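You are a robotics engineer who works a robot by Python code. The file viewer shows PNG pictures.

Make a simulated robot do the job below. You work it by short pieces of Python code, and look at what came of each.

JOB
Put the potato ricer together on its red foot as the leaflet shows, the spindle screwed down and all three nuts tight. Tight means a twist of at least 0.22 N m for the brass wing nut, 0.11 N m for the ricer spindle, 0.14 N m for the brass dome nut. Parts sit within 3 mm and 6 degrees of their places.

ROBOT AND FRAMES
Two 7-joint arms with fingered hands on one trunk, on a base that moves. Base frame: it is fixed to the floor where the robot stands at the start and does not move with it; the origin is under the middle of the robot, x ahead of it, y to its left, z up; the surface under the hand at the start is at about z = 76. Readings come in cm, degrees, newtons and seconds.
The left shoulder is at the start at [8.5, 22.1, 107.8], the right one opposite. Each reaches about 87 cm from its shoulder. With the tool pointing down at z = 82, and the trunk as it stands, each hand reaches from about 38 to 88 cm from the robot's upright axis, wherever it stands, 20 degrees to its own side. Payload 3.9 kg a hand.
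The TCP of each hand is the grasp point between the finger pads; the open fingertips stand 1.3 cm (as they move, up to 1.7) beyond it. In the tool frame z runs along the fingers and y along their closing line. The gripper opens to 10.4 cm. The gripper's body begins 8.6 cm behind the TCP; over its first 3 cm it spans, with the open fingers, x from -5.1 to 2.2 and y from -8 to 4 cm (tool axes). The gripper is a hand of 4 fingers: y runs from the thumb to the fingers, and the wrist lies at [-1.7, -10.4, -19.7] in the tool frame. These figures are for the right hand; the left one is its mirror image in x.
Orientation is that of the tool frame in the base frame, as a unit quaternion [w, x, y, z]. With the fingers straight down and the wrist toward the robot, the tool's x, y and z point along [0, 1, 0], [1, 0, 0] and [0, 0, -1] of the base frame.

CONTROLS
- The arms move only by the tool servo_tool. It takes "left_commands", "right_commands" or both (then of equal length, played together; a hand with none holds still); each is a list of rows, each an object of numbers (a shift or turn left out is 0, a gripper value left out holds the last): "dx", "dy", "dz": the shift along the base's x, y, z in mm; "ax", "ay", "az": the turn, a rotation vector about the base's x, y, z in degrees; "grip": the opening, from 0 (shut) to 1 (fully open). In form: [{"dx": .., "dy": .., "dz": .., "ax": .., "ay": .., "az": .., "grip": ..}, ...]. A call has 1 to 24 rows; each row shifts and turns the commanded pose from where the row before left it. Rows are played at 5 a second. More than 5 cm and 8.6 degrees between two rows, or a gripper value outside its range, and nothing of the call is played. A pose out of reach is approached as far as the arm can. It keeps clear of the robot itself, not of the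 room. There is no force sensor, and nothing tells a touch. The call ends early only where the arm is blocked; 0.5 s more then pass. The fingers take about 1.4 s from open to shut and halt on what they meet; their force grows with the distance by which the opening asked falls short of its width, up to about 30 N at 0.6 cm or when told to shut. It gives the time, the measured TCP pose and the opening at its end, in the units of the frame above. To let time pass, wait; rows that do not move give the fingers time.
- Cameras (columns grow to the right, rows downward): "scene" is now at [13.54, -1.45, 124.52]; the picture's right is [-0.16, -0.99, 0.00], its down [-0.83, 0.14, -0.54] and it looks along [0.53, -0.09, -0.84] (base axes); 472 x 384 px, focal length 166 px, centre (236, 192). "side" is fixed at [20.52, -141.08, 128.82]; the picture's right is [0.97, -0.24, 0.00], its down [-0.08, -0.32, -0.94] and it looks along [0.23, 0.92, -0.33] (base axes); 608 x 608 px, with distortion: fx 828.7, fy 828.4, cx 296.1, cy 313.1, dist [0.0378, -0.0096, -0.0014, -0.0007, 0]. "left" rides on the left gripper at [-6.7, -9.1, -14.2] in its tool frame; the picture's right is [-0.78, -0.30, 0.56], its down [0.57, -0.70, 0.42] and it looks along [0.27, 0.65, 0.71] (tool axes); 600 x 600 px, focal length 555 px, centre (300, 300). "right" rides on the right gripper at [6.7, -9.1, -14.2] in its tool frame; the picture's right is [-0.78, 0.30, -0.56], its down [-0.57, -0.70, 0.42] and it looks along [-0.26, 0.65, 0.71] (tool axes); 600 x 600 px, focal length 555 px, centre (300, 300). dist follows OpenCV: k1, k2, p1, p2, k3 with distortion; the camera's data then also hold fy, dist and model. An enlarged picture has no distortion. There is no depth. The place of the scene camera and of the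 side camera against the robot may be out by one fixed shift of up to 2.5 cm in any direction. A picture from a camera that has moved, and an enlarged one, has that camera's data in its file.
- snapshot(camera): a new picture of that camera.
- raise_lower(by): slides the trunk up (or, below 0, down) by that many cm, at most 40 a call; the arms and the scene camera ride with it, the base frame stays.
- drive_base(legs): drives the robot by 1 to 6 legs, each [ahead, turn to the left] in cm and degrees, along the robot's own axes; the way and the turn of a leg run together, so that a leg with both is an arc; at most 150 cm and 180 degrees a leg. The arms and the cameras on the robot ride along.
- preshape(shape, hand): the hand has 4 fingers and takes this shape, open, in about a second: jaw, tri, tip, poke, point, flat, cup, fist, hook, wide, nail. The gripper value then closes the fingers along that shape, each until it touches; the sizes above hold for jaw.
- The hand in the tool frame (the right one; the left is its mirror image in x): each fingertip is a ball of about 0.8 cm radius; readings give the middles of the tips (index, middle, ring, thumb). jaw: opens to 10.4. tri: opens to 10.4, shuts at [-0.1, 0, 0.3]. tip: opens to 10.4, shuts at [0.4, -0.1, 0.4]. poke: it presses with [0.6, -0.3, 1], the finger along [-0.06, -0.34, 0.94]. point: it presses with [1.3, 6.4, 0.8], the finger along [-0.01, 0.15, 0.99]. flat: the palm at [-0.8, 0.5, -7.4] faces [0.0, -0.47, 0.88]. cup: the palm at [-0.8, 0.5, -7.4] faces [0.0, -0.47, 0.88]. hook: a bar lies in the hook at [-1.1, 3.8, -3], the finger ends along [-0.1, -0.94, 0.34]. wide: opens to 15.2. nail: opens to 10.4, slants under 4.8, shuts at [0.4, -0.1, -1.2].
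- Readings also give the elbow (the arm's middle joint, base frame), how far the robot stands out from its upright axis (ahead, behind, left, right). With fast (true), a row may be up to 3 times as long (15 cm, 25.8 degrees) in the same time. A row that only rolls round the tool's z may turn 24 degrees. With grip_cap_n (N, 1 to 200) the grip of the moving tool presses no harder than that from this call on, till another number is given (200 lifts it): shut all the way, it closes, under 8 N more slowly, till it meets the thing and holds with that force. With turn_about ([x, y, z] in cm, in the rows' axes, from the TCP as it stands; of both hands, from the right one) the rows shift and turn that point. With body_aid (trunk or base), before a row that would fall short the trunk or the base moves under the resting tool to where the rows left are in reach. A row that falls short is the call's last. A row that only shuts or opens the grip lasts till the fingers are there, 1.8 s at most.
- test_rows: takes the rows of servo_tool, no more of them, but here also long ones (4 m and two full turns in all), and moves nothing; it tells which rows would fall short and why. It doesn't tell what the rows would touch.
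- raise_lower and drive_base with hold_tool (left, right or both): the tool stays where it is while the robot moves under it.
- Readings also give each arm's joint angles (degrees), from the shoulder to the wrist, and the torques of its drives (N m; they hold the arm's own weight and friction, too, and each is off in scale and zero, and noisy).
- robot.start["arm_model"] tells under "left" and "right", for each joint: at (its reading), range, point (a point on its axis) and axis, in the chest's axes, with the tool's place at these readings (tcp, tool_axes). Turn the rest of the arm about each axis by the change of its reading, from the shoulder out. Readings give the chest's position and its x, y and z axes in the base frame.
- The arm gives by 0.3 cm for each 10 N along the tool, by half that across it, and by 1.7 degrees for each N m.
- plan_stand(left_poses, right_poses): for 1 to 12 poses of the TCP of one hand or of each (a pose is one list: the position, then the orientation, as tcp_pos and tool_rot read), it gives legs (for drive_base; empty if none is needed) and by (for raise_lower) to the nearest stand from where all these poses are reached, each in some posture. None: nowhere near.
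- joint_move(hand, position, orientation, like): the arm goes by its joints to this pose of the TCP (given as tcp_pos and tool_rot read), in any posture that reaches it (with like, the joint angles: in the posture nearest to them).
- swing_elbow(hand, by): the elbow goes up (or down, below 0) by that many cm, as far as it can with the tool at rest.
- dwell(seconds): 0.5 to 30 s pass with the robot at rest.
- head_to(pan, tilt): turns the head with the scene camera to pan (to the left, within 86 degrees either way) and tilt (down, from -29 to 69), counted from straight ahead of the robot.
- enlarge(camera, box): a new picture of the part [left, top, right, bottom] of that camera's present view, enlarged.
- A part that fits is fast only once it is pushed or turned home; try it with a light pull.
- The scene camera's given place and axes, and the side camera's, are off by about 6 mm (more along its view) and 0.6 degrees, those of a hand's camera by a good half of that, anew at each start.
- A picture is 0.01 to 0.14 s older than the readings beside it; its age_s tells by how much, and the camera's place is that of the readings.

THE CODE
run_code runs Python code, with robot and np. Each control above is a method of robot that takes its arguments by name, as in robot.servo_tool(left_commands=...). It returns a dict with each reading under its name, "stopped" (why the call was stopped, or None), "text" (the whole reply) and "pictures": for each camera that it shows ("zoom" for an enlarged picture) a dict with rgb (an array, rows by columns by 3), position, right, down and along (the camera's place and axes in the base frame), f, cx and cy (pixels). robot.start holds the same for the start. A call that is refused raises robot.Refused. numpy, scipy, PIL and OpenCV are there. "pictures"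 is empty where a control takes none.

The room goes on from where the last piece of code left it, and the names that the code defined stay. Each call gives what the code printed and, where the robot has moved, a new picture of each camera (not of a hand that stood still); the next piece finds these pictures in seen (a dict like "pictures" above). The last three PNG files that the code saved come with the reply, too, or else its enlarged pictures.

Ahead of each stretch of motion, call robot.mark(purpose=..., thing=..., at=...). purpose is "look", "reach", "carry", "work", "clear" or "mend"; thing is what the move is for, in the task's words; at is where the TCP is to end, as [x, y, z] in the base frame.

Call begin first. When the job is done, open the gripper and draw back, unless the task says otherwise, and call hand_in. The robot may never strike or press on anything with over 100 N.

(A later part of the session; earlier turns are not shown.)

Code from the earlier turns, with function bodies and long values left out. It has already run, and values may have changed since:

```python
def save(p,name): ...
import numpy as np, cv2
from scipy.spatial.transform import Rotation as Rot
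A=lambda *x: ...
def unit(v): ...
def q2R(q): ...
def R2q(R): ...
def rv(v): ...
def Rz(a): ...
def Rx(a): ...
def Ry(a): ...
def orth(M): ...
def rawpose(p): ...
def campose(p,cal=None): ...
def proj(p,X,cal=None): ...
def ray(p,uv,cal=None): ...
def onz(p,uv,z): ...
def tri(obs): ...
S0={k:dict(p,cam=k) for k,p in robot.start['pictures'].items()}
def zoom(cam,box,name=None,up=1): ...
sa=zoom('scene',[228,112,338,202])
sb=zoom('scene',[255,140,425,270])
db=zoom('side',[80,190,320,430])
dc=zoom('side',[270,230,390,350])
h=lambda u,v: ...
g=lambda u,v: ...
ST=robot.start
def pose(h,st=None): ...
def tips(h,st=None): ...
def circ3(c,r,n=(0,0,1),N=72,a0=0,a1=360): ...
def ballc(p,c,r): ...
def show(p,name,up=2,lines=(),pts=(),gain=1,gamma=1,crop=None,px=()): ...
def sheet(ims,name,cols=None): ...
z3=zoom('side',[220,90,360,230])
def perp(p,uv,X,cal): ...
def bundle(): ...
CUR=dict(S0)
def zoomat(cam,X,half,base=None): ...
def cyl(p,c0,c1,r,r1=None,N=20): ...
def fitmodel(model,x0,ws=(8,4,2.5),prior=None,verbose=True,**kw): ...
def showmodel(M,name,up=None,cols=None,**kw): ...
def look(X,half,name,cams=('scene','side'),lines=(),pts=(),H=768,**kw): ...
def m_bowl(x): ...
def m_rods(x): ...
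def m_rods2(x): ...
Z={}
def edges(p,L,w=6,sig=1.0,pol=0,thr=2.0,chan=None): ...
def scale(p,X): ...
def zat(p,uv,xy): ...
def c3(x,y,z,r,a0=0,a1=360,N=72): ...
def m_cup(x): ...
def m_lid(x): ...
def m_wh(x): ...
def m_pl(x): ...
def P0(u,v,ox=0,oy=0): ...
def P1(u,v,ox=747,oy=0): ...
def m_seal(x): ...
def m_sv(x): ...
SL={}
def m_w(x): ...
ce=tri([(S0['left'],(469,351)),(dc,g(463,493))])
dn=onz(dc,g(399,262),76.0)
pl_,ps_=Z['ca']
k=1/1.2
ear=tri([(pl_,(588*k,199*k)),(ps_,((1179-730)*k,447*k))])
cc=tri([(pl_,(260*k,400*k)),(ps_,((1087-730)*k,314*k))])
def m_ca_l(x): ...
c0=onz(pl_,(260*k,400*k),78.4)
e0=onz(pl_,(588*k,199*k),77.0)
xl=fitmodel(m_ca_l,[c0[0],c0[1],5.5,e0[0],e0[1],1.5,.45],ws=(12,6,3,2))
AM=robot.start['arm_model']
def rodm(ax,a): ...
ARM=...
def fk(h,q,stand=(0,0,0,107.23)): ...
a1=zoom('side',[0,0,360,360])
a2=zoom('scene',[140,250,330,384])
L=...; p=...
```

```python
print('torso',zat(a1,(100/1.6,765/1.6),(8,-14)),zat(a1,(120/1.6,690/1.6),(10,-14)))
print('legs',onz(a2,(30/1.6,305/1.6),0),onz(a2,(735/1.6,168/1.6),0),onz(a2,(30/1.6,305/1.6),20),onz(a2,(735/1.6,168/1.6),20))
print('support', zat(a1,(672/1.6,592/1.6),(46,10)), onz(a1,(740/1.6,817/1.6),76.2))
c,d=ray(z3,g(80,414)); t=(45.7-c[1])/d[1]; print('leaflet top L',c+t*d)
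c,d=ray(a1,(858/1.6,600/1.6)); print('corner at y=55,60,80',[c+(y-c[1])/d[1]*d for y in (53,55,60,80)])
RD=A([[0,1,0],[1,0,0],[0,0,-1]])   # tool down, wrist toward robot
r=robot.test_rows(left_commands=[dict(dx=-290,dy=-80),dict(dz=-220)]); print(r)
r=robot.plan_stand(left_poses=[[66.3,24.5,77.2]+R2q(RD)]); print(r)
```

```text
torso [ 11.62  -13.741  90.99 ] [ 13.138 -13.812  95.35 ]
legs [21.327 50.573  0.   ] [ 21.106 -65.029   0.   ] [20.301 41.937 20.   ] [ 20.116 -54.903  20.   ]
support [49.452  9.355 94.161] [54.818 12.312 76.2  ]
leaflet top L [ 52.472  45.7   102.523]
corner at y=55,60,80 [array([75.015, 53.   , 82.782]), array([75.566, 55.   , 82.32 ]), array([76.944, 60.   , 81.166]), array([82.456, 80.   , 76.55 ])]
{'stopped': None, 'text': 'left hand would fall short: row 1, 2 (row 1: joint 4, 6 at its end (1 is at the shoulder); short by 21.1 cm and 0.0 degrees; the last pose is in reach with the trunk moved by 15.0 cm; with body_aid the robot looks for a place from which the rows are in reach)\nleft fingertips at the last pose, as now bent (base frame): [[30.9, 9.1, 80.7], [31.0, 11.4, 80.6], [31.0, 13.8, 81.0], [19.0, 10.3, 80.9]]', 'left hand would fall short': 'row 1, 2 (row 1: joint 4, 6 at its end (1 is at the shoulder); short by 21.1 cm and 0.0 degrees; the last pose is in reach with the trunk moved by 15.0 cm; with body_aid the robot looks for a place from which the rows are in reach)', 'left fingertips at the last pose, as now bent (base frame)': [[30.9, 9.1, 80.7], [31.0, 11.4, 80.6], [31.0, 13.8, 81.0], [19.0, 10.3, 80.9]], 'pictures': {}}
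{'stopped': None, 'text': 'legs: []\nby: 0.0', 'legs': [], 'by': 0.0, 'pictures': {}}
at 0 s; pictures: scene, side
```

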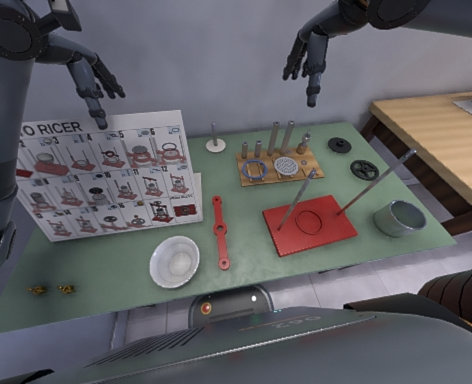

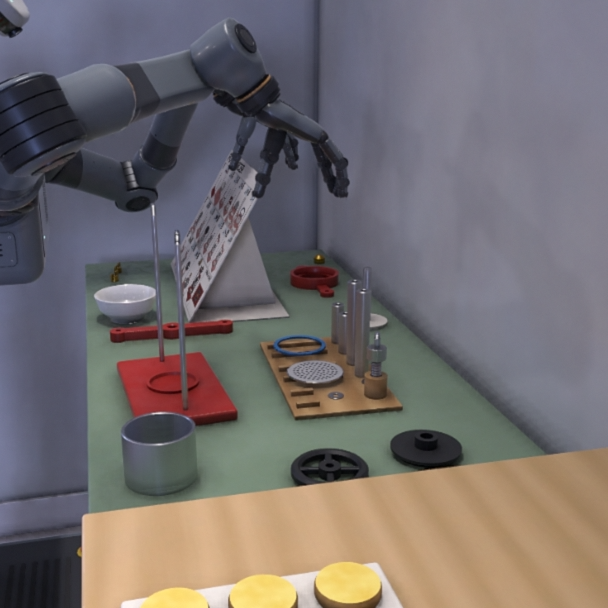

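```python
lib2=r'''
def fkb(h,Q,stand):
    m=ARM[h]; Q=np.atleast_2d(Q); n=len(Q)
    R=np.broadcast_to(Rz(stand[2]),(n,3,3)).copy(); t=np.broadcast_to(A(stand[0],stand[1],stand[3]),(n,3)).copy()
    P=np.zeros((n,7,3)); AX=np.zeros((n,7,3))
    for i in range(7):
        ax=m['ax'][i]; pt=m['pt'][i]; P[:,i]=R@pt+t; AX[:,i]=R@ax
        K=np.array([[0,-ax[2],ax[1]],[ax[2],0,-ax[0]],[-ax[1],ax[0],0]]); a=np.radians(Q[:,i]-m['at'][i])[:,None,None]
        R=R@(np.eye(3)+np.sin(a)*K+(1-np.cos(a))*(K@K)); t=P[:,i]-R@pt
    return R@m['tcp']+t,R@m['R'],P,AX
def ikb(h,p,R,Q0,stand,it=40,lim=2.0):
    m=ARM[h]; Q=np.atleast_2d(np.array(Q0,float)).copy(); lo=m['rng'][:,0]+lim; hi=m['rng'][:,1]-lim; W=20.
    for k in range(it):
        tp,tR,P,AX=fkb(h,Q,stand)
        e=np.concatenate([p-tp,W*Rot.from_matrix(R@tR.transpose(0,2,1)).as_rotvec()],1); en=np.linalg.norm(e,axis=1)
        if en.max()<.01: break
        J=np.concatenate([np.cross(AX,tp[:,None]-P),W*AX],2).transpose(0,2,1)
        es=e*np.minimum(1,15/(en+1e-9))[:,None]
        for _ in range(2):
            dq=np.degrees((J.transpose(0,2,1)@np.linalg.solve(J@J.transpose(0,2,1)+(0.3+np.minimum(en,10))[:,None,None]*np.eye(6),es[...,None]))[...,0])
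            blk=((Q<=lo+1e-6)&(dq<0))|((Q>=hi-1e-6)&(dq>0))
            if not blk.any(): break
            J=J*(~blk)[:,None,:]
        Q=np.clip(Q+dq,lo,hi)
    tp,tR,P,AX=fkb(h,Q,stand)
    en=np.linalg.norm(np.concatenate([p-tp,W*Rot.from_matrix(R@tR.transpose(0,2,1)).as_rotvec()],1),axis=1)
    return Q,en
def seg(a,b,r0,r1,n):
    t=np.linspace(0,1,n)[:,None]; return np.c_[np.asarray(a,float)*(1-t)+np.asarray(b,float)*t, r0+(r1-r0)*t[:,0]]
def handsph(h,w=10.4,wf=None):
    """spheres in the tool frame; w opening; wf opening of the idle fingers (middle, ring)"""
    S=[seg((-1.7,-10.4,-19.7),(-1.7,-6.3,-14.2),4.5,3.6,3)]
    for x in(-3.5,-1.45,0.6): S.append(seg((x,-5,-12.3),(x,2.8,-8.8),1.8,1.3,6))
    S.append(A([[6.9,-9.7,-14.9,2.9],[3.5,-9,-15.5,1.8]]))
    nb=sum(len(s) for s in S)
    for i,(xk,xo,xs) in enumerate(((1.1,1.2,.7),(-1.2,-1.1,-1.1),(-3.6,-3.5,-3.0))):
        ww=w if wf is None or wf[i] is None else wf[i]
        f=min(ww/10.4,1); tip=A(xs+(xo-xs)*f,.8+ww/2,.4 if i<2 else 0); kn=A(xk,3.0,-8.5); mid=(tip+kn)/2+A(0,.9,0)
        S+= [seg(kn,mid,1.1,1.05,4),seg(mid,tip,1.05,.85,5)]
    tip=A(0,-.85-w/2,.2); kn=A(0,-3.4,-9.7); mid=(tip+kn)/2+A(0,-.3,0)
    S+=[seg(kn,mid,1.7,1.4,4),seg(mid,tip,1.3,.85,5)]
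    S=np.vstack(S)
    if h=='left': S[:,0]*=-1
    return S,nb
def armsph(P,AX):
    n=len(P); sh=P[:,1]; el=P[:,3]; f0=P[:,4]; ax=AX[:,4]
    f1=f0+ax*((P[:,5]-f0)*ax).sum(1)[:,None]
    u0=P[:,2]; out=[];rs=[]
    for a,b,r0,r1,k in((sh,el,5,4.5,5),(el,el,6.2,6.2,1),(el,f0,5,4.3,2),(f0,f1,4.2,3.7,8),(f1,P[:,5],3.9,4.5,2)):
        for t in (np.linspace(0,1,k+1)[1:]): out.append(a*(1-t)+b*t); rs.append(r0+(r1-r0)*t)
    return np.stack(out,1),np.array(rs)
def d_cyl(X,x,y,z0,z1,r):
    dr=np.hypot(X[...,0]-x,X[...,1]-y)-r; dz=np.maximum(z0-X[...,2],X[...,2]-z1)
    return np.hypot(np.maximum(dr,0),np.maximum(dz,0))+np.minimum(np.maximum(dr,dz),0)
def d_box(X,c,hs,R=None):
    Y=X-np.asarray(c,float)
    if R is not None: Y=Y@R
    q=np.abs(Y)-np.asarray(hs,float); return np.linalg.norm(np.maximum(q,0),axis=-1)+np.minimum(q.max(-1),0)
def dist(X,o):
    return d_cyl(X,*o[1:]) if o[0]=='c' else d_box(X,*o[1:])
def clear(h,Q,stand,w=10.4,obs=None,skip=(),wf=None,detail=False,fingers=True):
    obs=OBS if obs is None else obs
    tp,tR,P,AX=fkb(h,Q,stand); S,nb=handsph(h,w,wf)
    if not fingers: S=S[:nb]
    Xh=tp[:,None]+S[None,:,:3]@tR.transpose(0,2,1); Xa,ra=armsph(P,AX)
    X=np.concatenate([Xa,Xh],1); r=np.r_[ra,S[:,3]]; na=len(ra); res={}
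    for k,o in obs.items():
        d=dist(X,o)-r
        if k in skip: d=d[:,:na+nb]
        res[k]=d.min(1)
    Rb=Rz(stand[2]); c=A(stand[0],stand[1],stand[3])
    res['torso']=(d_box(X[:,4:],c+Rb@A(0,0,-4),(13,14,12),Rb)-r[4:]).min(1)
    res['head']=(np.linalg.norm(X[:,2:]-(c+Rb@A(7,0,21)),axis=2)-9-r[2:]).min(1)
    ks=list(res); Dm=np.stack([res[k] for k in ks],1)
    return Dm.min(1),[ks[i] for i in Dm.argmin(1)]
_rs=np.random.RandomState(1)
def seeds(h,n):
    m=ARM[h]; lo=m['rng'][:,0]; hi=m['rng'][:,1]; return (lo+hi)/2+(_rs.rand(n,7)-.5)*(hi-lo)*.85
def margin(h,Q):
    m=ARM[h]; Q=np.atleast_2d(Q); return np.minimum(Q-m['rng'][:,0],m['rng'][:,1]-Q).min(1)
def best(h,p,R,stand,w=10.4,skip=(),n=48,obs=None,Q0=None,wf=None,al=False,fingers=True):
    Q,en=ikb(h,np.asarray(p,float),R,seeds(h,n) if Q0 is None else Q0,stand)
    Q=Q[en<.05]
    if not len(Q): return None
    c,k=clear(h,Q,stand,w,obs,skip,wf,fingers=fingers); mg=margin(h,Q); sc=np.minimum(c,5)+np.minimum(mg,25)/8
    if al: return Q,c,k,mg
    i=sc.argmax(); return dict(q=Q[i],c=float(c[i]),k=k[i],m=float(mg[i]),sc=float(sc[i]))
def bs(b): return '   --   ' if b is None else '%4.1f %-6s m%2d'%(b['c'],b['k'][:6],b['m'])
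'''
exec(lib2)
rodL=A(29.70,-17.585); rodR=A(31.245,-36.52); CEN=(rodL+rodR)/2; PHI=np.degrees(np.arctan2(*(rodL-rodR)[::-1]))-90
print(CEN,PHI,np.linalg.norm(rodL-rodR))
la=np.degrees(np.arctan2(13.5,27.3)); RLf=Rz(-1.4)@Ry(la)
OBS={'table':('b',(46.6,-7,74),(29.1,59.5,2)),'wall':('b',(86.5,0,100),(10,200,100)),'table2':('b',(45,-110,82),(32,40,3)),
'rodL':('c',*rodL,76,103.4,.4),'rodR':('c',*rodR,76,103.4,.4),'foot':('b',(*CEN,76.9),(6.8,11.9,.9),Rz(PHI)),
'leaflet':('b',(44.0,24.7,89.9),(.5,21.4,15.4),RLf),'support':('b',(48,24.7,85),(4.5,15,9.5),Rz(-1.4)@Ry(-16)),
'board':('b',(54.5,-25.5,76.4),(8.2,15,.4),Rz(-2)),
'bowl':('c',25.5,10.2,76,81,5.8),'cup':('c',26.44,-51.57,76,82.8,4.45),'lid':('c',60.47,-53.6,76,77.1,4.65),'wheel':('c',46.7,-56.1,76,77.4,4.8),
'plunger':('c',69,-3.6,76,87,.8),'pldisc':('c',69,-3.6,76,76.8,4),'spindle':('c',59.56,-36.2,76,86.6,1.6),
'seal':('c',52.94,-16.04,76,77.96,4.4),'sieve':('c',52.53,-27.78,76,77.9,4.4),
'bar':('b',(32.8,-1.26,76.9),(11,1.6,.9)),'carrier':('c',66.25,24.5,76,78.5,5.3),'dome':('c',72.06,40.75,76,77.9,1.3)}
for k in SL: OBS[k]=('c',SL[k][0],SL[k][1],76.8,SL[k][2],1.1)
def TR(yaw=0,tx=0,ty=0):
    """tool down, turned by yaw about z; then tilts about the tool's own x and y"""
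    return Rz(yaw)@RD@Ry(ty)@Rx(tx)
import time
t0=time.time()
print('carrier pick (left): rows stand, cols yaw')
for st in [(0,0,0,122),(8,0,0,122),(14,0,0,127),(14,0,0,135),(0,0,-30,122),(0,0,-30,130),(0,0,-45,127),(6,0,-30,130)]:
    print(st,[bs(best('left',[66.25,24.5,77.3],TR(y),st,12.5,skip=('table','carrier'))) for y in(-60,-40,-20,0,20,40,60)])
print(time.time()-t0)
```

```text
[ 30.473 -27.053] 4.664711301827268 18.997927518547915
carrier pick (left): rows stand, cols yaw
(0, 0, 0, 122) ['-0.1 leafle m23', ' 0.7 suppor m 3', ' 0.9 leafle m 4', '-1.6 leafle m43', ' 1.7 leafle m 2', ' 0.8 leafle m33', ' 1.0 leafle m40']
(8, 0, 0, 122) [' 1.6 suppor m15', ' 0.7 suppor m 9', ' 1.2 suppor m21', ' 1.8 suppor m20', ' 1.9 suppor m28', ' 3.2 wall   m22', ' 4.8 wall   m23']
(14, 0, 0, 127) [' 1.6 suppor m 9', ' 0.7 suppor m15', ' 1.2 suppor m24', ' 1.8 suppor m 7', ' 1.9 suppor m14', ' 3.2 wall   m26', ' 3.1 leafle m24']
(14, 0, 0, 135) [' 1.6 suppor m42', ' 0.7 suppor m24', ' 1.1 leafle m27', ' 1.8 suppor m 3', ' 1.9 suppor m 5', ' 3.2 wall   m19', ' 4.8 wall   m28']
(0, 0, -30, 122) [' 0.7 leafle m24', ' 0.7 suppor m18', ' 1.2 suppor m17', ' 1.8 suppor m23', ' 1.9 suppor m25', ' 3.2 wall   m15', ' 4.7 leafle m33']
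(0, 0, -30, 130) [' 1.6 suppor m22', ' 0.7 suppor m23', ' 1.2 suppor m34', ' 1.8 suppor m 9', ' 1.9 suppor m18', ' 3.2 wall   m27', ' 3.2 leafle m31']
(0, 0, -45, 127) [' 0.9 leafle m30', ' 0.7 suppor m27', ' 1.2 suppor m42', ' 1.8 suppor m16', ' 1.9 suppor m18', ' 3.2 wall   m28', ' 4.8 wall   m38']
(6, 0, -30, 130) [' 1.6 suppor m35', ' 0.7 suppor m27', ' 1.2 suppor m36', ' 1.8 suppor m 4', ' 1.0 leafle m15', ' 3.2 wall   m23', ' 4.8 wall   m30']
3.082770824432373
at 0 s; pictures: none, as the robot has not moved
```

```python
def bestn(h,p,R,st,w,skip=(),obs=None,n=40,**k):
    r=best(h,p,R,st,w,skip,n=n,obs=obs,al=True,**k)
    if r is None: return None
    Q,c,kk,mg=r; ok=Q[:,5]<0
    if not ok.any(): return None
    sc=np.where(ok,np.minimum(c,4)+np.minimum(mg,25)/8,-99); i=sc.argmax()
    return dict(q=Q[i],c=float(c[i]),k=kk[i],m=float(mg[i]),sc=float(sc[i]))
def b2(b): return '  --   ' if b is None else '%4.1f/%2d'%(min(b['c'],9.9),b['m'])
yaws=list(range(-180,180,30))
print(' '*28,' '.join('%7d'%y for y in yaws))
ob={k:OBS[k] for k in('table','wall','table2','rodL','rodR','leaflet','support')}
for st in [(0,0,0,128),(0,0,-30,128),(-12,0,0,125)]:
    print(st)
    for nm,hh,p,w in [('bowl pick','left',[25.5,10.2,80],12),('bowl pick','right',[25.5,10.2,80],12),('cen low','left',[*CEN,82],12),('cen low','right',[*CEN,82],12),('cen hi','left',[*CEN,108],10),('cen hi','right',[*CEN,108],3),('rodL hi','left',[*rodL,104],3),('rodL hi','right',[*rodL,104],3),('rodR hi','left',[*rodR,104],3),('rodR hi','right',[*rodR,104],3),('wn','left',[24.5,40,77],3),('sieve','right',[52.5,-27.8,78],9),('lid','right',[60.5,-53.6,78],3),('cup','right',[26.4,-51.6,81],9)]:
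        print('%-12s %-14s '%(nm,hh),' '.join(b2(bestn(hh,p,TR(y),st,w,skip=('table',)+(('rodL','rodR') if 'rod' in nm else ()),obs=ob,n=24)) for y in yaws))
```

```text
-180    -150    -120     -90     -60     -30       0      30      60      90     120     150
(0, 0, 0, 128)
bowl pick    left             3.1/24  4.2/22  6.5/17  7.2/19  4.7/18  3.7/14  4.2/20  4.6/25  4.4/ 6  8.1/ 9  3.8/23   --   
bowl pick    right            3.8/34  1.1/24  2.0/ 2  5.5/ 9  4.8/ 4  4.5/17  4.2/31  3.7/35  4.8/29  7.5/28  5.0/33  4.5/37
cen low      left              --     2.6/ 7 -0.9/14 -3.1/25 -2.1/24  2.1/15  4.1/ 4   --      --      --      --      --   
cen low      right            2.0/14 -0.1/20 -0.7/ 5 -3.6/ 8 -1.5/21  1.1/15  4.2/14  3.0/15 -0.7/15 -3.6/20 -1.5/24  1.1/26
cen hi       left             8.8/ 5  5.9/26  4.3/32  4.5/30  4.7/28  3.2/29 -1.1/18  5.3/10  2.9/ 2   --      --      --   
cen hi       right            6.8/13   --      --      --      --      --      --      --     7.1/ 7  7.1/ 2  6.7/ 6  6.1/14
rodL hi      left             8.4/33  8.4/36  8.4/24  5.6/23  3.0/16  1.8/12 -1.2/ 5  0.3/ 9 -0.1/ 2  8.4/ 2  8.4/ 2  8.4/22
rodL hi      right            8.4/ 4   --      --      --    -3.9/ 2   --      --      --      --      --      --     8.4/ 2
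rodR hi      left              --      --     8.4/15  8.4/20  8.4/18  6.7/10   --      --      --      --      --      --   
rodR hi      right            8.4/11  8.4/ 3   --     3.8/ 4   --      --     8.4/ 2  8.4/ 7  8.4/ 9  8.4/12  8.4/20  8.4/22
wn           left             3.0/27  4.4/31  8.5/38  8.5/31  7.8/29  6.7/24  4.3/17  8.5/26  8.5/21  6.9/26  3.2/17  2.4/ 5
sieve        right            9.0/ 9  8.7/ 8  3.8/ 2  2.6/18  6.6/15  3.4/48  4.6/46  3.4/35  4.8/50  5.8/46  4.0/34  8.7/29
lid          right             --      --      --     6.2/42  6.7/23  5.5/58  7.2/51   --      --      --      --      --   
cup          right            4.5/ 8  1.7/ 6 -0.1/ 8  2.5/26  1.6/16  7.4/24  9.3/27  9.9/31  9.2/27  8.6/36  8.5/34  9.5/23
(0, 0, -30, 128)
bowl pick    left             3.1/ 8  4.2/ 9  6.5/ 7  6.8/20  4.7/17  3.7/12  4.2/15  4.6/16  6.5/ 2  6.1/ 6  3.8/ 8  1.0/ 8
bowl pick    right             --      --      --      --      --     4.5/ 2  4.2/22  3.7/28  4.8/28  7.5/29  5.4/22  4.5/ 9
cen low      left             4.1/34  2.6/49 -0.9/38 -2.3/35 -2.1/38  2.1/34  4.1/13  2.6/ 2   --    -2.3/ 7 -4.4/11  0.2/22
cen low      right            3.7/14 -0.4/20 -0.7/ 3 -3.6/16 -1.5/23  1.1/28  4.2/23  3.0/27 -0.7/27 -3.6/36 -1.5/46  1.1/43
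cen hi       left             8.8/31  5.9/25  4.3/15  4.5/12  4.7/ 8  6.7/ 2  8.4/ 2  4.8/11  4.3/ 2  4.5/ 5  4.7/ 4  6.7/21
cen hi       right            6.8/ 2  7.8/ 4  7.1/ 2  7.1/ 3  1.1/ 2  2.0/ 2  0.9/ 2   --     7.1/ 6  7.1/17  6.7/26  6.1/23
rodL hi      left             8.4/23  6.8/11  8.4/ 2 -0.3/ 2 -1.4/ 2 -0.4/ 2 -1.8/ 2  2.7/ 2  8.4/13  8.4/15  8.4/ 3  8.4/18
rodL hi      right            8.4/ 2  8.4/17  8.4/ 4  2.6/ 2 -1.8/ 2 -1.6/ 5 -2.4/ 2 -1.0/ 2  8.4/ 7  8.4/12  8.4/ 9  8.4/27
rodR hi      left             8.4/15  8.4/39  8.4/37  6.2/32  8.4/27  7.8/28 -2.8/12  8.4/ 4   --     8.4/ 2  8.4/ 2  8.4/18
rodR hi      right            8.4/17  8.4/ 4  8.4/ 2  8.4/ 5  3.9/ 5  3.9/ 7  8.4/ 5  8.4/ 8  8.4/19  8.4/28  8.4/30  8.4/20
wn           left             3.0/21  4.2/12  7.3/14  6.1/16  7.8/ 3  6.0/ 4  7.9/ 2  8.5/ 6  8.5/ 8  6.9/16  3.2/15  2.4/20
sieve        right             --      --      --    -1.2/12  4.1/32  2.9/36  4.9/34  4.7/20  5.2/ 7   --      --      --   
lid          right             --      --      --      --      --      --      --      --      --      --      --      --   
cup          right            1.2/ 2 -1.1/ 3 -0.2/11  2.5/27  1.6/33  7.4/36  9.9/37  9.9/45  9.2/38  8.6/21  8.5/35  9.3/20
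(-12, 0, 0, 125)
bowl pick    left             3.1/28  4.2/38  6.5/30  7.2/24  4.7/24  3.7/17  4.2/20  4.6/27  6.5/15  9.1/ 7  3.8/14  1.0/34
bowl pick    right            3.8/21  1.1/19  2.0/15   --     3.9/ 3  4.5/13  4.2/32  3.7/30  4.8/33  6.0/35  6.6/39  4.1/27
cen low      left              --      --    -0.9/13 -3.3/22 -2.1/ 2  2.1/19  4.1/ 8   --      --      --      --      --   
cen low      right            4.2/17 -1.1/ 2 -0.7/ 3 -3.6/ 5 -1.5/22  1.1/23  4.2/19  3.0/25 -0.7/25 -3.6/34 -1.5/33  1.1/26
cen hi       left              --     5.9/ 6  4.3/33  4.5/41  4.7/36  6.7/27  8.8/26  5.9/ 4   --      --      --      --   
cen hi       right            6.8/ 2  7.8/11   --     7.1/ 6   --     4.3/ 2   --     4.6/ 2  7.1/10  7.1/21  6.7/20  6.1/18
rodL hi      left             8.4/22  8.4/28  8.4/45  8.4/33  8.4/26  8.4/24  8.4/28  8.4/ 4  5.8/14   --     8.4/ 2  8.4/ 5
rodL hi      right            8.4/18  8.4/23  7.6/ 2  8.4/ 2   --     3.7/ 2   --      --     8.4/ 4  8.4/11  8.4/20  8.4/27
rodR hi      left              --      --      --     8.4/18  8.4/18  7.6/13  8.1/ 2   --      --      --      --      --   
rodR hi      right            8.4/ 8  8.4/ 6  8.4/ 2  8.4/ 5  4.3/ 3  5.4/ 8  8.4/ 4  8.4/12  8.4/21  8.4/22  8.4/24  8.4/21
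wn           left             3.0/22  4.4/22  8.5/34  8.5/46  7.8/38  8.0/30  8.5/33  8.5/25  8.5/27  6.9/19  3.2/ 7  2.4/ 6
sieve        right             --      --      --     3.4/32  4.4/26  3.7/53  4.6/50  3.8/14  7.1/22   --      --      --   
lid          right             --      --      --      --      --      --      --      --      --      --      --      --   
cup          right            3.9/ 2 -0.1/11 -0.5/17  2.5/31  1.6/25  7.4/35  9.9/34  9.9/38  9.2/39  8.6/31  8.5/29  9.2/18
at 0 s; pictures: none, as the robot has not moved
```

```python
yaws=list(range(-180,180,20))
def row(hh,p,st,w,ty,skip,obs,tx=0,n=24): return ' '.join(b2(bestn(hh,p,TR(y,tx,ty),st,w,skip=skip,obs=obs,n=n)) for y in yaws)
ob=dict(OBS); ob['bowl']=('c',*CEN,77.8,82.8,5.8)
print(' '*14,' '.join('%7d'%y for y in yaws))
for st in [(0,0,0,128),(0,0,0,138)]:
  for ty in (40,60):
    print(st,ty)
    o1={k:v for k,v in ob.items() if k!='s1'}; o2={k:v for k,v in o1.items() if k!='s2'}
    print('%-14s'%'s1',row('right',[*SL['s1'][:2],82.3],st,3.4,ty,(),o1))
    print('%-14s'%'s2',row('right',[*SL['s2'][:2],82.3],st,3.4,ty,(),o2))
    for nm,rd in(('L',rodL),('R',rodR)):
        for z in(83.3,110): print('%-14s'%(nm+str(z)),row('right',[*rd,z],st,3.4,ty,(),o2))
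```

```text
-180    -160    -140    -120    -100     -80     -60     -40     -20       0      20      40      60      80     100     120     140     160
(0, 0, 0, 128) 40
s1               --      --      --    -2.3/22 -0.1/ 7  0.0/15 -0.9/19 -2.0/31 -1.2/42 -1.8/27 -2.0/54 -1.3/27   --      --      --      --      --      --   
s2               --      --     1.0/16  0.4/23  0.2/18 -0.7/17 -1.4/30 -2.0/45 -1.6/34 -1.8/25 -2.0/40 -2.2/29   --      --      --      --      --      --   
L83.3           1.3/25  1.3/16  1.0/23  0.5/ 5  0.4/13  0.0/14 -0.9/16 -1.4/ 5 -1.1/14 -0.7/25  0.8/17 -3.3/24 -0.0/30 -0.1/25  0.4/25  0.6/23  1.2/24  1.3/28
L110            4.7/ 8  4.7/ 9  4.7/ 2 -4.3/ 2 -5.1/ 2   --      --      --      --      --      --     4.7/ 4  4.7/ 4  4.7/12  4.7/11  4.7/ 9  4.7/14  4.7/ 5
R83.3          -0.7/14 -1.6/ 4 -3.3/ 2  0.8/14  0.5/17  0.4/18  0.6/18  1.2/28  1.3/40  1.3/22  1.3/27  1.0/41  0.5/28  0.4/11  0.0/16 -0.9/ 8 -1.4/10 -1.1/14
R110            4.7/ 6   --     3.3/ 2   --      --      --      --     4.7/ 2   --     4.7/ 4  4.7/14  4.7/16  4.7/ 7  4.7/10  4.7/12  4.7/13  4.7/ 7  4.7/ 5
(0, 0, 0, 128) 60
s1               --      --      --    -2.4/16 -0.9/18 -0.2/27 -1.1/17 -2.1/12 -2.1/46 -2.1/32 -3.7/29   --      --      --      --      --      --      --   
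s2               --      --      --     0.5/17  0.3/ 2 -0.3/19 -1.5/ 9 -1.7/38 -2.0/56 -2.1/33 -2.3/34   --      --      --      --      --      --      --   
L83.3          -0.0/10  1.3/ 2  1.2/ 7  0.8/ 3 -3.9/ 4 -0.1/ 7 -1.6/10 -1.9/22 -1.8/26 -1.4/26 -0.3/30 -2.5/30 -0.2/16  0.4/ 2  0.4/27  0.6/25  1.2/ 8  1.3/11
L110            3.8/12  3.8/16  3.8/ 2 -2.0/ 9 -3.7/ 3   --      --      --      --      --     3.8/ 4  3.8/ 7  3.8/15  3.8/ 3  3.8/14  3.8/10  3.8/ 8  3.8/11
R83.3          -1.4/15 -0.3/ 2 -2.5/ 9  0.5/ 3  0.4/20  0.4/23  0.6/38  1.2/46  1.2/41  1.3/12  1.3/28  1.2/14  0.8/20  0.5/15 -0.1/15 -1.6/15 -1.9/17 -1.8/ 3
R110            3.8/ 6  2.6/ 2  3.7/ 2   --      --      --      --     3.8/ 5  3.8/14  3.8/15  3.8/27  3.8/13  3.8/ 2  3.8/ 2  3.8/ 2  3.8/ 3  3.8/ 2  3.8/ 4
(0, 0, 0, 138) 40
s1               --      --      --      --    -0.1/17  0.0/12 -1.1/22 -2.0/39 -1.2/49 -1.8/26 -2.0/33   --      --      --      --      --      --      --   
s2               --      --      --      --     0.2/ 5 -0.7/ 4 -1.4/17 -2.0/25 -1.6/46 -1.8/58 -2.0/18   --      --      --      --      --      --      --   
L83.3            --     1.3/16  1.0/16  0.5/12  0.4/ 7  0.0/ 6 -0.9/16 -1.7/12 -1.1/21 -0.7/30  0.8/34 -3.3/42  0.8/25  0.5/26  0.4/33  0.6/38  1.2/37  1.3/19
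L110            4.7/20  4.7/10  4.7/ 4  1.2/ 5 -0.2/10 -3.6/ 2   --      --      --     4.7/ 2  4.7/ 2  4.7/ 7  4.7/ 9  4.7/16  4.7/21  4.7/24  4.7/15  4.7/ 3
R83.3          -0.7/ 3 -3.0/22 -3.3/ 6  0.8/16  0.5/24  0.4/26  0.6/20  1.2/31  1.3/36  1.3/34  1.3/29  1.0/45  0.5/20  0.4/28  0.0/23 -0.9/25 -1.4/12 -1.1/31
R110            4.7/ 5  4.7/ 2  4.6/ 8  4.7/ 2   --      --     4.7/ 2  4.7/ 7  4.7/11  4.7/12  4.7/18  4.7/29  4.7/ 8  4.7/22  4.7/22  4.7/19  4.7/ 2  4.7/ 4
(0, 0, 0, 138) 60
s1               --      --      --      --    -0.9/12 -3.7/15 -1.1/18 -1.6/39 -2.1/24 -2.1/26   --      --      --      --      --      --      --      --   
s2               --      --      --      --     0.3/13 -0.3/30 -1.5/25 -1.7/37 -2.0/34   --      --      --      --      --      --      --      --      --   
L83.3          -0.0/13  1.3/ 8  1.2/ 2  0.8/17  0.5/15 -0.1/18 -1.6/25 -1.9/35 -1.8/41 -1.4/32 -1.1/39 -2.6/30  0.5/11  0.4/31  0.4/25  0.6/17  1.2/16  0.3/17
L110            3.8/ 7  3.8/20  3.8/16  2.4/ 7 -0.8/ 8 -0.9/ 7  0.5/ 2  2.7/ 2  3.8/ 4   --     3.8/ 7  3.8/13  3.8/23  3.8/26  3.8/18  3.8/18  3.8/ 6  3.8/ 6
R83.3          -1.4/19 -0.3/ 2 -2.5/12  0.5/ 8  0.4/28  0.4/24  0.6/28  1.2/40  1.2/32  1.3/25  1.3/24  1.2/21   --      --      --      --    -1.9/17 -1.8/20
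R110            3.8/ 3  3.8/ 5  3.5/14  3.8/ 5  3.8/ 2  3.8/ 6  3.8/ 7  3.8/18  3.8/20  3.8/23  3.8/19  3.8/22  3.8/14  3.8/ 4  3.8/11  3.8/ 2  3.8/13  3.8/ 7
at 0 s; pictures: none, as the robot has not moved
```

```python
yaws=list(range(-120,140,20))
print(' '*14,' '.join('%7d'%y for y in yaws))
o1={k:v for k,v in ob.items() if k!='s1'}; o2={k:v for k,v in o1.items() if k!='s2'}
o3={k:v for k,v in o2.items() if k not in('bowl','carrier')}
for st in [(0,0,-30,132),(0,0,-30,142),(0,0,-45,132),(0,0,-45,142)]:
    ty=-30
    print(st,ty)
    print('%-14s'%'bowl',row('left',[25.5,10.2,80.3],st,12.5,0,('table',),o3))
    print('%-14s'%'cen82',row('left',[*CEN,82],st,12.5,0,('table',),o3))
    print('%-14s'%'s1',row('left',[*SL['s1'][:2],82.6],st,3.6,ty,(),o1))
    print('%-14s'%'s2',row('left',[*SL['s2'][:2],82.6],st,3.6,ty,(),o2))
    for nm,rd in(('L',rodL),('R',rodR)):
        for z in(83.6,110): print('%-14s'%(nm+str(z)),row('left',[*rd,z],st,3.6,ty,('rodL' if nm=='L' else 'rodR',),o2))
    print('%-14s'%'carrier',row('left',[66.25,24.5,77.4],st,12,0,('table',),o3))
    for z in(86.2,106): print('%-14s'%('cen'+str(z)),row('left',[*CEN,z],st,12,0,('table',),o3))
```

```text
-120    -100     -80     -60     -40     -20       0      20      40      60      80     100     120
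(0, 0, -30, 132) -30
bowl            2.4/18  2.6/24  2.6/26  2.9/23  3.8/12  3.7/14  4.1/19  4.2/20  5.0/16  3.5/12  2.8/13  2.8/ 2  3.5/12
cen82          -0.9/28 -1.1/37 -3.7/42 -2.1/36  0.9/36  3.0/28  3.0/21  2.9/12  1.0/ 5   --    -1.1/ 7 -3.7/12 -4.3/15
s1               --      --     0.1/28  0.4/12  0.0/11  0.9/26  1.2/22  2.7/48  1.7/32  0.9/22  0.4/13  0.1/11   --   
s2               --      --      --     0.4/49  1.1/21  2.0/34  3.0/41  2.6/39  1.7/24  0.9/11  0.4/ 9   --      --   
L83.6          -0.8/48 -0.3/37  0.4/39  0.4/27  0.7/27  1.3/32  2.2/37  2.5/28  1.6/21  0.9/11  0.4/15  0.4/ 3  0.7/16
L110            9.9/20  9.9/10  9.9/ 2  9.9/ 2   --      --    -3.9/ 2 -3.6/ 9 -3.8/ 5  1.7/11  5.5/ 2  9.9/ 5  9.9/18
R83.6            --     0.4/31  0.4/44  0.7/34 -1.2/37  1.5/33  0.4/28 -0.8/16 -0.9/ 6   --      --      --      --   
R110            9.9/37  9.9/45  9.9/31  9.9/27  7.6/24  9.9/22  9.7/ 8  8.0/ 4  9.9/ 7  4.6/11  9.0/ 8   --      --   
carrier          --      --     3.8/14  1.4/29  0.7/25  1.2/35 -3.0/42  1.6/ 9  0.9/ 2 -3.9/42  0.1/ 3 -2.4/23 -4.2/24
cen86.2        -0.9/38 -1.1/34 -3.1/36 -2.1/37  0.9/36  3.0/30  4.1/12  3.1/10  1.0/ 2   --    -1.1/10 -3.1/11 -2.1/ 4
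cen106          2.3/18  2.3/16  2.3/15  2.9/10  4.8/14  7.0/14  8.1/14  6.3/ 4  4.0/ 2  2.3/ 2  2.3/ 3  2.3/ 8  2.9/17
(0, 0, -30, 142) -30
bowl            2.4/31  2.6/31  2.6/30  2.9/38  3.8/44  3.7/34  4.1/20  4.2/27  5.0/25  3.5/26  2.8/22  2.8/34  3.5/35
cen82          -0.9/30 -1.1/31 -3.7/45 -2.1/30  0.9/35  3.0/28  3.0/19  3.0/11  1.0/ 6   --      --      --      --   
s1               --      --      --      --     1.1/21  1.5/43  1.2/32  2.7/31  1.7/27  0.9/ 6  0.4/ 2   --      --   
s2               --      --      --      --     1.1/31  2.0/37  3.0/39  2.6/35  1.7/18  0.9/ 2   --      --      --   
L83.6          -0.8/31 -0.3/56  0.4/50  0.4/48  0.7/52  1.3/26  2.2/26  2.5/23  1.6/16  0.9/10  0.4/ 7  0.4/10  0.7/ 2
L110            9.9/25  9.9/16  9.9/10  9.9/10  7.6/ 2  2.2/ 2  0.9/ 7  0.9/20  1.9/16  3.1/ 2  5.3/25  9.9/ 2  9.9/ 7
R83.6            --      --     0.4/28 -0.4/33 -1.2/17  1.5/25  0.4/19 -0.8/ 6   --      --      --      --      --   
R110            9.9/36  9.9/35  9.9/38  9.9/33  9.9/32  9.9/31  9.9/20  5.1/11  9.9/ 2  9.9/10  9.9/ 2   --      --   
carrier          --      --      --      --    -0.3/25  1.2/28  1.5/15  0.0/24 -3.2/23 -3.1/29 -1.0/ 3   --      --   
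cen86.2        -0.9/25 -1.2/50 -3.1/50 -2.1/42  0.9/26  3.0/29  4.1/25  4.0/18  1.0/ 4 -0.9/ 2   --      --      --   
cen106          2.3/25  2.3/25  2.3/25  2.9/27  4.8/26  7.0/22  8.8/13  6.3/ 5  4.0/ 2  2.3/ 4  2.3/16  2.3/11  2.9/26
(0, 0, -45, 132) -30
bowl            2.4/15  2.6/27  2.6/ 8  2.9/26  3.8/24  3.7/23  4.1/20  4.2/21  5.0/ 9  3.5/10  2.8/ 9  2.8/11  3.5/11
cen82          -0.9/35 -1.2/33 -3.7/34 -2.1/37  0.9/34  2.9/28  3.0/ 5  3.0/13  1.0/ 2 -0.9/ 6 -1.1/15 -3.7/12 -4.1/14
s1               --    -1.3/28  0.1/48  0.4/22  1.1/28  1.3/24  1.2/14  2.7/36  1.7/36  0.9/15  0.4/24  0.1/10  0.2/25
s2               --      --     0.0/28  0.4/66  1.1/15  2.0/38  3.0/44  2.6/25  1.7/38  0.9/17  0.4/20 -0.5/23 -1.6/16
L83.6          -0.8/37 -0.3/29  0.4/26  0.4/26  0.7/25  1.3/27  2.2/25  2.5/31  1.6/22  0.9/ 8  0.4/ 3  0.4/13  0.7/15
L110            7.5/ 7  9.9/ 6  9.9/ 2   --      --      --      --    -3.9/ 4 -3.3/ 2  1.0/ 5   --     9.9/ 4  9.9/ 3
R83.6           0.9/48  0.4/40  0.4/50 -0.9/49 -1.2/42  1.5/21  0.4/28 -0.8/23 -0.9/17 -0.8/11 -0.3/ 4   --      --   
R110            9.9/43  9.9/29  9.9/18  5.8/15  8.5/ 9  7.2/11  4.7/10  9.9/12  9.9/12  9.9/ 2  9.9/ 2  9.9/ 7  9.9/ 2
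carrier          --      --     2.3/20  1.6/17  0.7/24  1.2/40  1.8/ 6 -1.6/21  2.9/ 2 -3.3/45  0.4/ 7 -1.1/13 -3.5/32
cen86.2        -0.9/27 -1.1/26 -3.1/26 -2.1/27  0.9/28  3.0/23  4.1/17  4.0/ 5  1.0/ 2 -0.9/11 -1.1/ 4 -3.1/28 -2.1/32
cen106          2.3/ 8  2.3/ 4  2.3/ 2  2.9/ 6  3.8/ 7  7.0/ 3  8.8/ 2  6.3/ 2  4.0/ 2  2.3/ 4  2.3/12  2.3/13  2.9/13
(0, 0, -45, 142) -30
bowl            2.4/32  2.6/25  2.6/32  2.9/25  3.8/25  3.7/33  4.1/23  4.2/16  5.0/15  3.5/19  2.8/15  2.8/25  3.5/32
cen82          -0.9/37 -1.1/48 -3.7/53 -2.1/25  0.9/31  3.0/37  3.0/26  2.9/ 5  1.0/15 -0.9/ 9   --    -3.7/16 -4.1/21
s1               --      --      --     0.4/30  1.1/33  1.5/42  1.2/36  2.6/30  1.7/24  0.9/ 4  0.4/19  0.1/16   --   
s2               --      --      --     0.4/42  1.1/64  2.0/32  3.0/39  2.6/34  1.7/19  0.9/15  0.4/14   --      --   
L83.6          -0.8/57 -0.3/50  0.4/44  0.4/40  0.7/43  1.3/41  2.2/33  2.5/22  1.6/16  0.9/15  0.4/14  0.4/23  0.7/26
L110            9.9/13  9.9/ 4  9.9/ 2  8.5/ 2   --      --    -0.2/ 4  0.9/13  1.9/17  3.6/10  8.1/ 6  9.9/11  9.9/16
R83.6            --     0.4/34  0.4/48  0.7/30 -1.7/37  1.5/37  0.4/19 -0.8/15 -0.9/ 2   --      --      --      --   
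R110            9.9/42  9.9/36  9.9/26  9.9/25  7.5/24  8.0/27  7.6/21  6.1/11  9.9/24  9.9/ 2  9.9/ 3  9.9/11  9.9/ 6
carrier          --      --      --      --     0.2/40  1.2/34  1.0/25  0.9/14 -3.4/54 -3.2/36  0.0/12 -1.1/24   --   
cen86.2        -0.9/32 -1.1/37 -3.1/28 -2.1/46  0.9/47  3.0/31  4.1/12  4.0/13  1.0/ 7 -0.9/ 7 -1.1/13   --    -2.1/21
cen106          2.3/17  2.3/16  2.3/10  2.9/19  4.8/16  7.0/13  4.3/ 4  4.3/ 2  4.0/ 2  2.3/12   --     2.3/22  2.9/13
at 0 s; pictures: none, as the robot has not moved
```

```python
def scr(b): return -9 if b is None else min(b['c']-1.0,1.5)*6+min(b['m'],30)
def task(hh,ps,st,w,ty,skip,obs,ys):
    out=[]
    for y in ys:
        bb=[bestn(hh,p,TR(y,0,ty),st,w,skip=skip,obs=obs,n=20) for p in ps]
        out.append((min(scr(b) for b in bb),y))
    return max(out)
t0=time.time()
for x in(0,-7,-14):
  for hd in(-10,-20,-30):
    for z in(126,136):
        st=(x,0,hd,z)
        r=[task('left',[[25.5,10.2,80.3]],st,12.5,0,('table',),o3,(-30,0)),task('left',[[*CEN,82],[*CEN,106]],st,12.5,0,('table',),o3,(-20,5)),
        task('left',[[*SL['s1'][:2],82.6]],st,3.6,-30,(),o1,(-20,10,30)),task('left',[[*SL['s2'][:2],82.6]],st,3.6,-30,(),o2,(-20,10)),
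        task('left',[[*rodL,83.6],[*rodL,110]],st,3.6,-30,('rodL',),o2,(-40,-20,0)),task('left',[[*rodR,83.6],[*rodR,110]],st,3.6,-30,('rodR',),o2,(-80,-20))]
        print(st,' '.join('%4.0f@%4d'%a for a in r))
print(time.time()-t0)
```

```text
(0, 0, -10, 126)   22@   0   29@ -20   37@  30   37@  10   18@ -40   26@ -20
(0, 0, -10, 136)   39@   0   19@ -20   39@  10   32@ -20   13@ -40   18@ -20
(0, 0, -20, 126)   20@   0   24@   5   37@  30   34@ -20   -9@ -40   31@ -20
(0, 0, -20, 136)   39@ -30   29@ -20   37@  30   39@  10   12@ -40   29@ -20
(0, 0, -30, 126)   18@   0   14@ -20   37@  30   39@  10   -9@ -20   26@ -20
(0, 0, -30, 136)   39@ -30   24@   5   39@  10   39@  10   -9@ -20   32@ -20
(-7, 0, -10, 126)   25@   0   35@ -20   39@  10   39@  10   18@ -40   -7@ -20
(-7, 0, -10, 136)   39@   0   28@ -20   38@  10   -9@  10   25@   0   18@ -20
(-7, 0, -20, 126)   20@ -30   32@ -20   37@  30   39@  10   12@ -40   33@ -20
(-7, 0, -20, 136)   39@   0   38@ -20   39@  10   39@  10   18@ -40   30@ -20
(-7, 0, -30, 126)   21@ -30   24@ -20   39@  10   39@  10   -7@   0   28@ -20
(-7, 0, -30, 136)   39@   0   29@   5   36@  30   39@  10   11@ -40   33@ -20
(-14, 0, -10, 126)   31@   0   28@   5   39@  10   24@  10   23@ -40   28@ -20
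(-14, 0, -10, 136)   39@   0   25@ -20   -9@  30   -9@  10   32@   0   14@ -20
(-14, 0, -20, 126)   26@   0   37@ -20   39@  10   39@  10   20@ -40   33@ -20
(-14, 0, -20, 136)   39@   0   37@ -20   22@  30   -9@  10   26@ -40   31@ -20
(-14, 0, -30, 126)   23@ -30   31@ -20   38@  10   39@  10   17@ -40   33@ -20
(-14, 0, -30, 136)   39@   0   36@ -20   37@  30   37@  10   19@   0   12@ -20
18.118500232696533
at 0 s; pictures: none, as the robot has not moved
```

```python
lib3=r'''
from scipy.spatial.transform import Slerp
ST=dict(robot.start); LOG=[]
def upd(r,tag=''):
    global ST
    for k,v in r.items():
        if k not in('pictures','text','stopped'): ST[k]=v
    for c,p in r.get('pictures',{}).items():
        if c!='zoom': CUR[c]=dict(p,cam=c)
    LOG.append((tag,{k:v for k,v in r.items() if k!='pictures'}))
    if r.get('stopped'): print('STOPPED',tag,r['stopped'])
    return r
def stand():
    x,y,hd=ST['robot x, y, heading']; c=ST['chest position']; ax=ST['chest axes'][0]
    return ((x+c[0])/2,(y+c[1])/2,np.degrees(np.arctan2(ax[1],ax[0])),c[2])
def snap(*cams):
    out=[]
    for c in cams:
        r=robot.snapshot(camera=c); CUR[c]=dict(r['pictures'][c],cam=c); out.append(CUR[c])
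    return out
def ang(R): return np.degrees(Rot.from_matrix(R).as_rotvec())
def info(h):
    p,R=pose(h); yaw=np.degrees(np.arctan2(R[1,1],R[0,1]))
    print(h,'t=%.1f'%ST['time'],'tcp',p,'yaw %.1f'%yaw,'z',R[:,2],'w',ST[h+'_width'],ST[h+'_shape'],'\n   q',ST[h+'_joint angles'],'el',ST[h+'_elbow'],'chest z',ST['chest position'][2],'\n   tips',ST[h+'_fingertips'],'tq',ST[h+'_joint torques'])
def path(p0,R0,way,g0=None,win=2.0,wmax=8.0):
    """way: list of dict(p,R,v (cm/row),g). returns poses per row"""
    ps=[np.asarray(p0,float)];Rs=[R0];ts=[0.];gs=[g0]
    for w in way:
        p=np.asarray(w.get('p',ps[-1]),float); R=w.get('R',Rs[-1])
        T=max(np.linalg.norm(p-ps[-1])/w.get('v',4.0),np.linalg.norm(ang(R@Rs[-1].T))/w.get('w',wmax),w.get('T',1e-3))
        ps.append(p);Rs.append(R);ts.append(ts[-1]+T);gs.append(w.get('g',gs[-1]))
    ts=np.array(ts); n=int(np.ceil(ts[-1]+win-1e-6)); ts=ts*(n-win)/ts[-1]; ps=np.array(ps)
    sl=Slerp(ts,Rot.from_matrix(np.array(Rs))); out=[]
    for k in range(1,n+1):
        tt=np.clip(np.linspace(k-win,k,9),0,ts[-1])
        p=np.array([np.interp(tt,ts,ps[:,i]).mean() for i in range(3)]); R=sl(tt).mean().as_matrix()
        g=None if gs[0] is None else float(np.clip(np.interp(tt,ts,gs).mean(),0,1))
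        out.append((p,R,g))
    return out
def torows(p0,R0,P,g0=None):
    rows=[]; p=np.asarray(p0,float); R=R0; gl=g0
    for q,S,g in P:
        d=(q-p)*10; a=ang(S@R.T); r=dict(dx=float(d[0]),dy=float(d[1]),dz=float(d[2]),ax=float(a[0]),ay=float(a[1]),az=float(a[2]))
        if g is not None and (gl is None or abs(g-gl)>1e-6): r['grip']=g; gl=g
        rows.append(r); p=q; R=S
    return rows
def simulate(h,P,w=10.4,skip=(),obs=None,st=None,q=None,wf=None,verbose=True):
    st=st or stand(); q=A(ST[h+'_joint angles']) if q is None else q; Q=[];E=[]
    for p,R,g in P:
        qq,e=ikb(h,p,R,q,st,lim=.5); q=qq[0]; Q.append(q); E.append(e[0])
    Q=np.array(Q); c,k=clear(h,Q,st,w,obs,skip,wf); i=c.argmin()
    if verbose: print('sim: rows',len(P),'min clear %.1f %s at row %d'%(c[i],k[i],i+1),'end clear %.1f %s'%(c[-1],k[-1]),'min margin %.0f'%margin(h,Q).min(),'max err %.2f'%max(E),'q end',Q[-1].round())
    return Q,c,k,np.array(E)
GR={'left':1.0,'right':1.0}
def plan(h,way,win=2.0,w=10.4,skip=(),test=True,**k):
    p0,R0=pose(h); useg=any('g' in x for x in way)
    P=path(p0,R0,way,GR[h] if useg else None,win); rows=torows(p0,R0,P,GR[h])
    simulate(h,P,w,skip,**k)
    if test and len(rows)<=24:
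        t=robot.test_rows(**{h+'_commands':rows}); print('test:',t['text'].split('\n')[0])
    return rows
def run(h,rows,tag='',**kw):
    r=None
    for i in range(0,len(rows),24):
        part=rows[i:i+24]; r=upd(robot.servo_tool(**{h+'_commands':part},**kw),tag)
        for x in part:
            if 'grip' in x: GR[h]=x['grip']
        extra=[l for l in r['text'].split('\n') if l.split(':')[0] not in robot.start]
        if extra: print('NOTE',extra)
        if r.get('stopped'): break
    return r
def mark(purpose,thing,at): robot.mark(purpose=purpose,thing=thing,at=[float(x) for x in at])
'''
exec(lib3)
open('lib2.py','w').write(lib2); open('lib3.py','w').write(lib3)
Z['leaf']=[zoom('scene',[128,165,206,229])]; Z['foot']=[zoom('scene',[255,185,365,265]),zoom('side',[110,335,245,470])]
Z['r0']=[zoom('right',[0,290,310,600])]
mark('reach','bowl',[25.5,10.2,80.4])
upd(robot.raise_lower(by=23),'raise'); print(stand())
r=upd(robot.drive_base(legs=[[-12.2,-20]]),'drive'); print(r['text']); print(stand())
```

```text
(0.14, 0.05499999999999999, np.float64(0.0), 130.2)
time: 5.5
left_tcp_pos: [45.1, 0.45, 125.95]
left_tool_rot: [0.0, 0.821, 0.572, 0.0]
left_width: 10.36
left_shape: jaw
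left_fingertips: [[-1.15, 5.81, 0.29], [1.09, 5.96, 0.42], [3.5, 5.94, 0.07], [0.02, -6.0, 0.12]]
left_joint angles: [46.6, 43.9, -14.7, 126.2, 46.5, -115.0, 49.1]
left_joint torques: [13.87, 4.13, 4.44, 1.34, -1.03, 0.62, 0.16]
left_elbow: [29.23, 28.04, 119.63]
right_tcp_pos: [27.92, -37.15, 128.38]
right_tool_rot: [-0.001, 0.821, 0.571, 0.001]
right_width: 10.38
right_shape: jaw
right_fingertips: [[1.28, 5.85, 0.24], [-1.13, 6.02, 0.33], [-3.5, 5.99, -0.02], [-0.06, -5.98, 0.13]]
right_joint angles: [85.9, 99.7, -60.8, 134.9, 86.0, -73.8, 60.6]
right_joint torques: [9.63, 3.23, 8.41, -3.81, -1.32, 0.44, 0.09]
right_elbow: [-14.21, -48.63, 141.45]
trunk travel left (down, up): [-75.6, 18.4]
robot x, y, heading: [-11.93, 2.16, -20.5]
stands out: [61.8, 24.3, 46.2, 55.9]
chest position: [-11.9, 2.06, 130.29]
chest axes: [[0.9375, -0.348, -0.0001], [0.348, 0.9375, 0.0003], [0.0, -0.0003, 1.0]]
head pan, tilt: [-9.4, 57.2]
(-11.915, 2.1100000000000003, np.float64(-20.364925877380955), 130.29)
at 5 s; pictures: scene, right, left, side, 066_zoom.png, 067_zoom.png, 068_zoom.png
```

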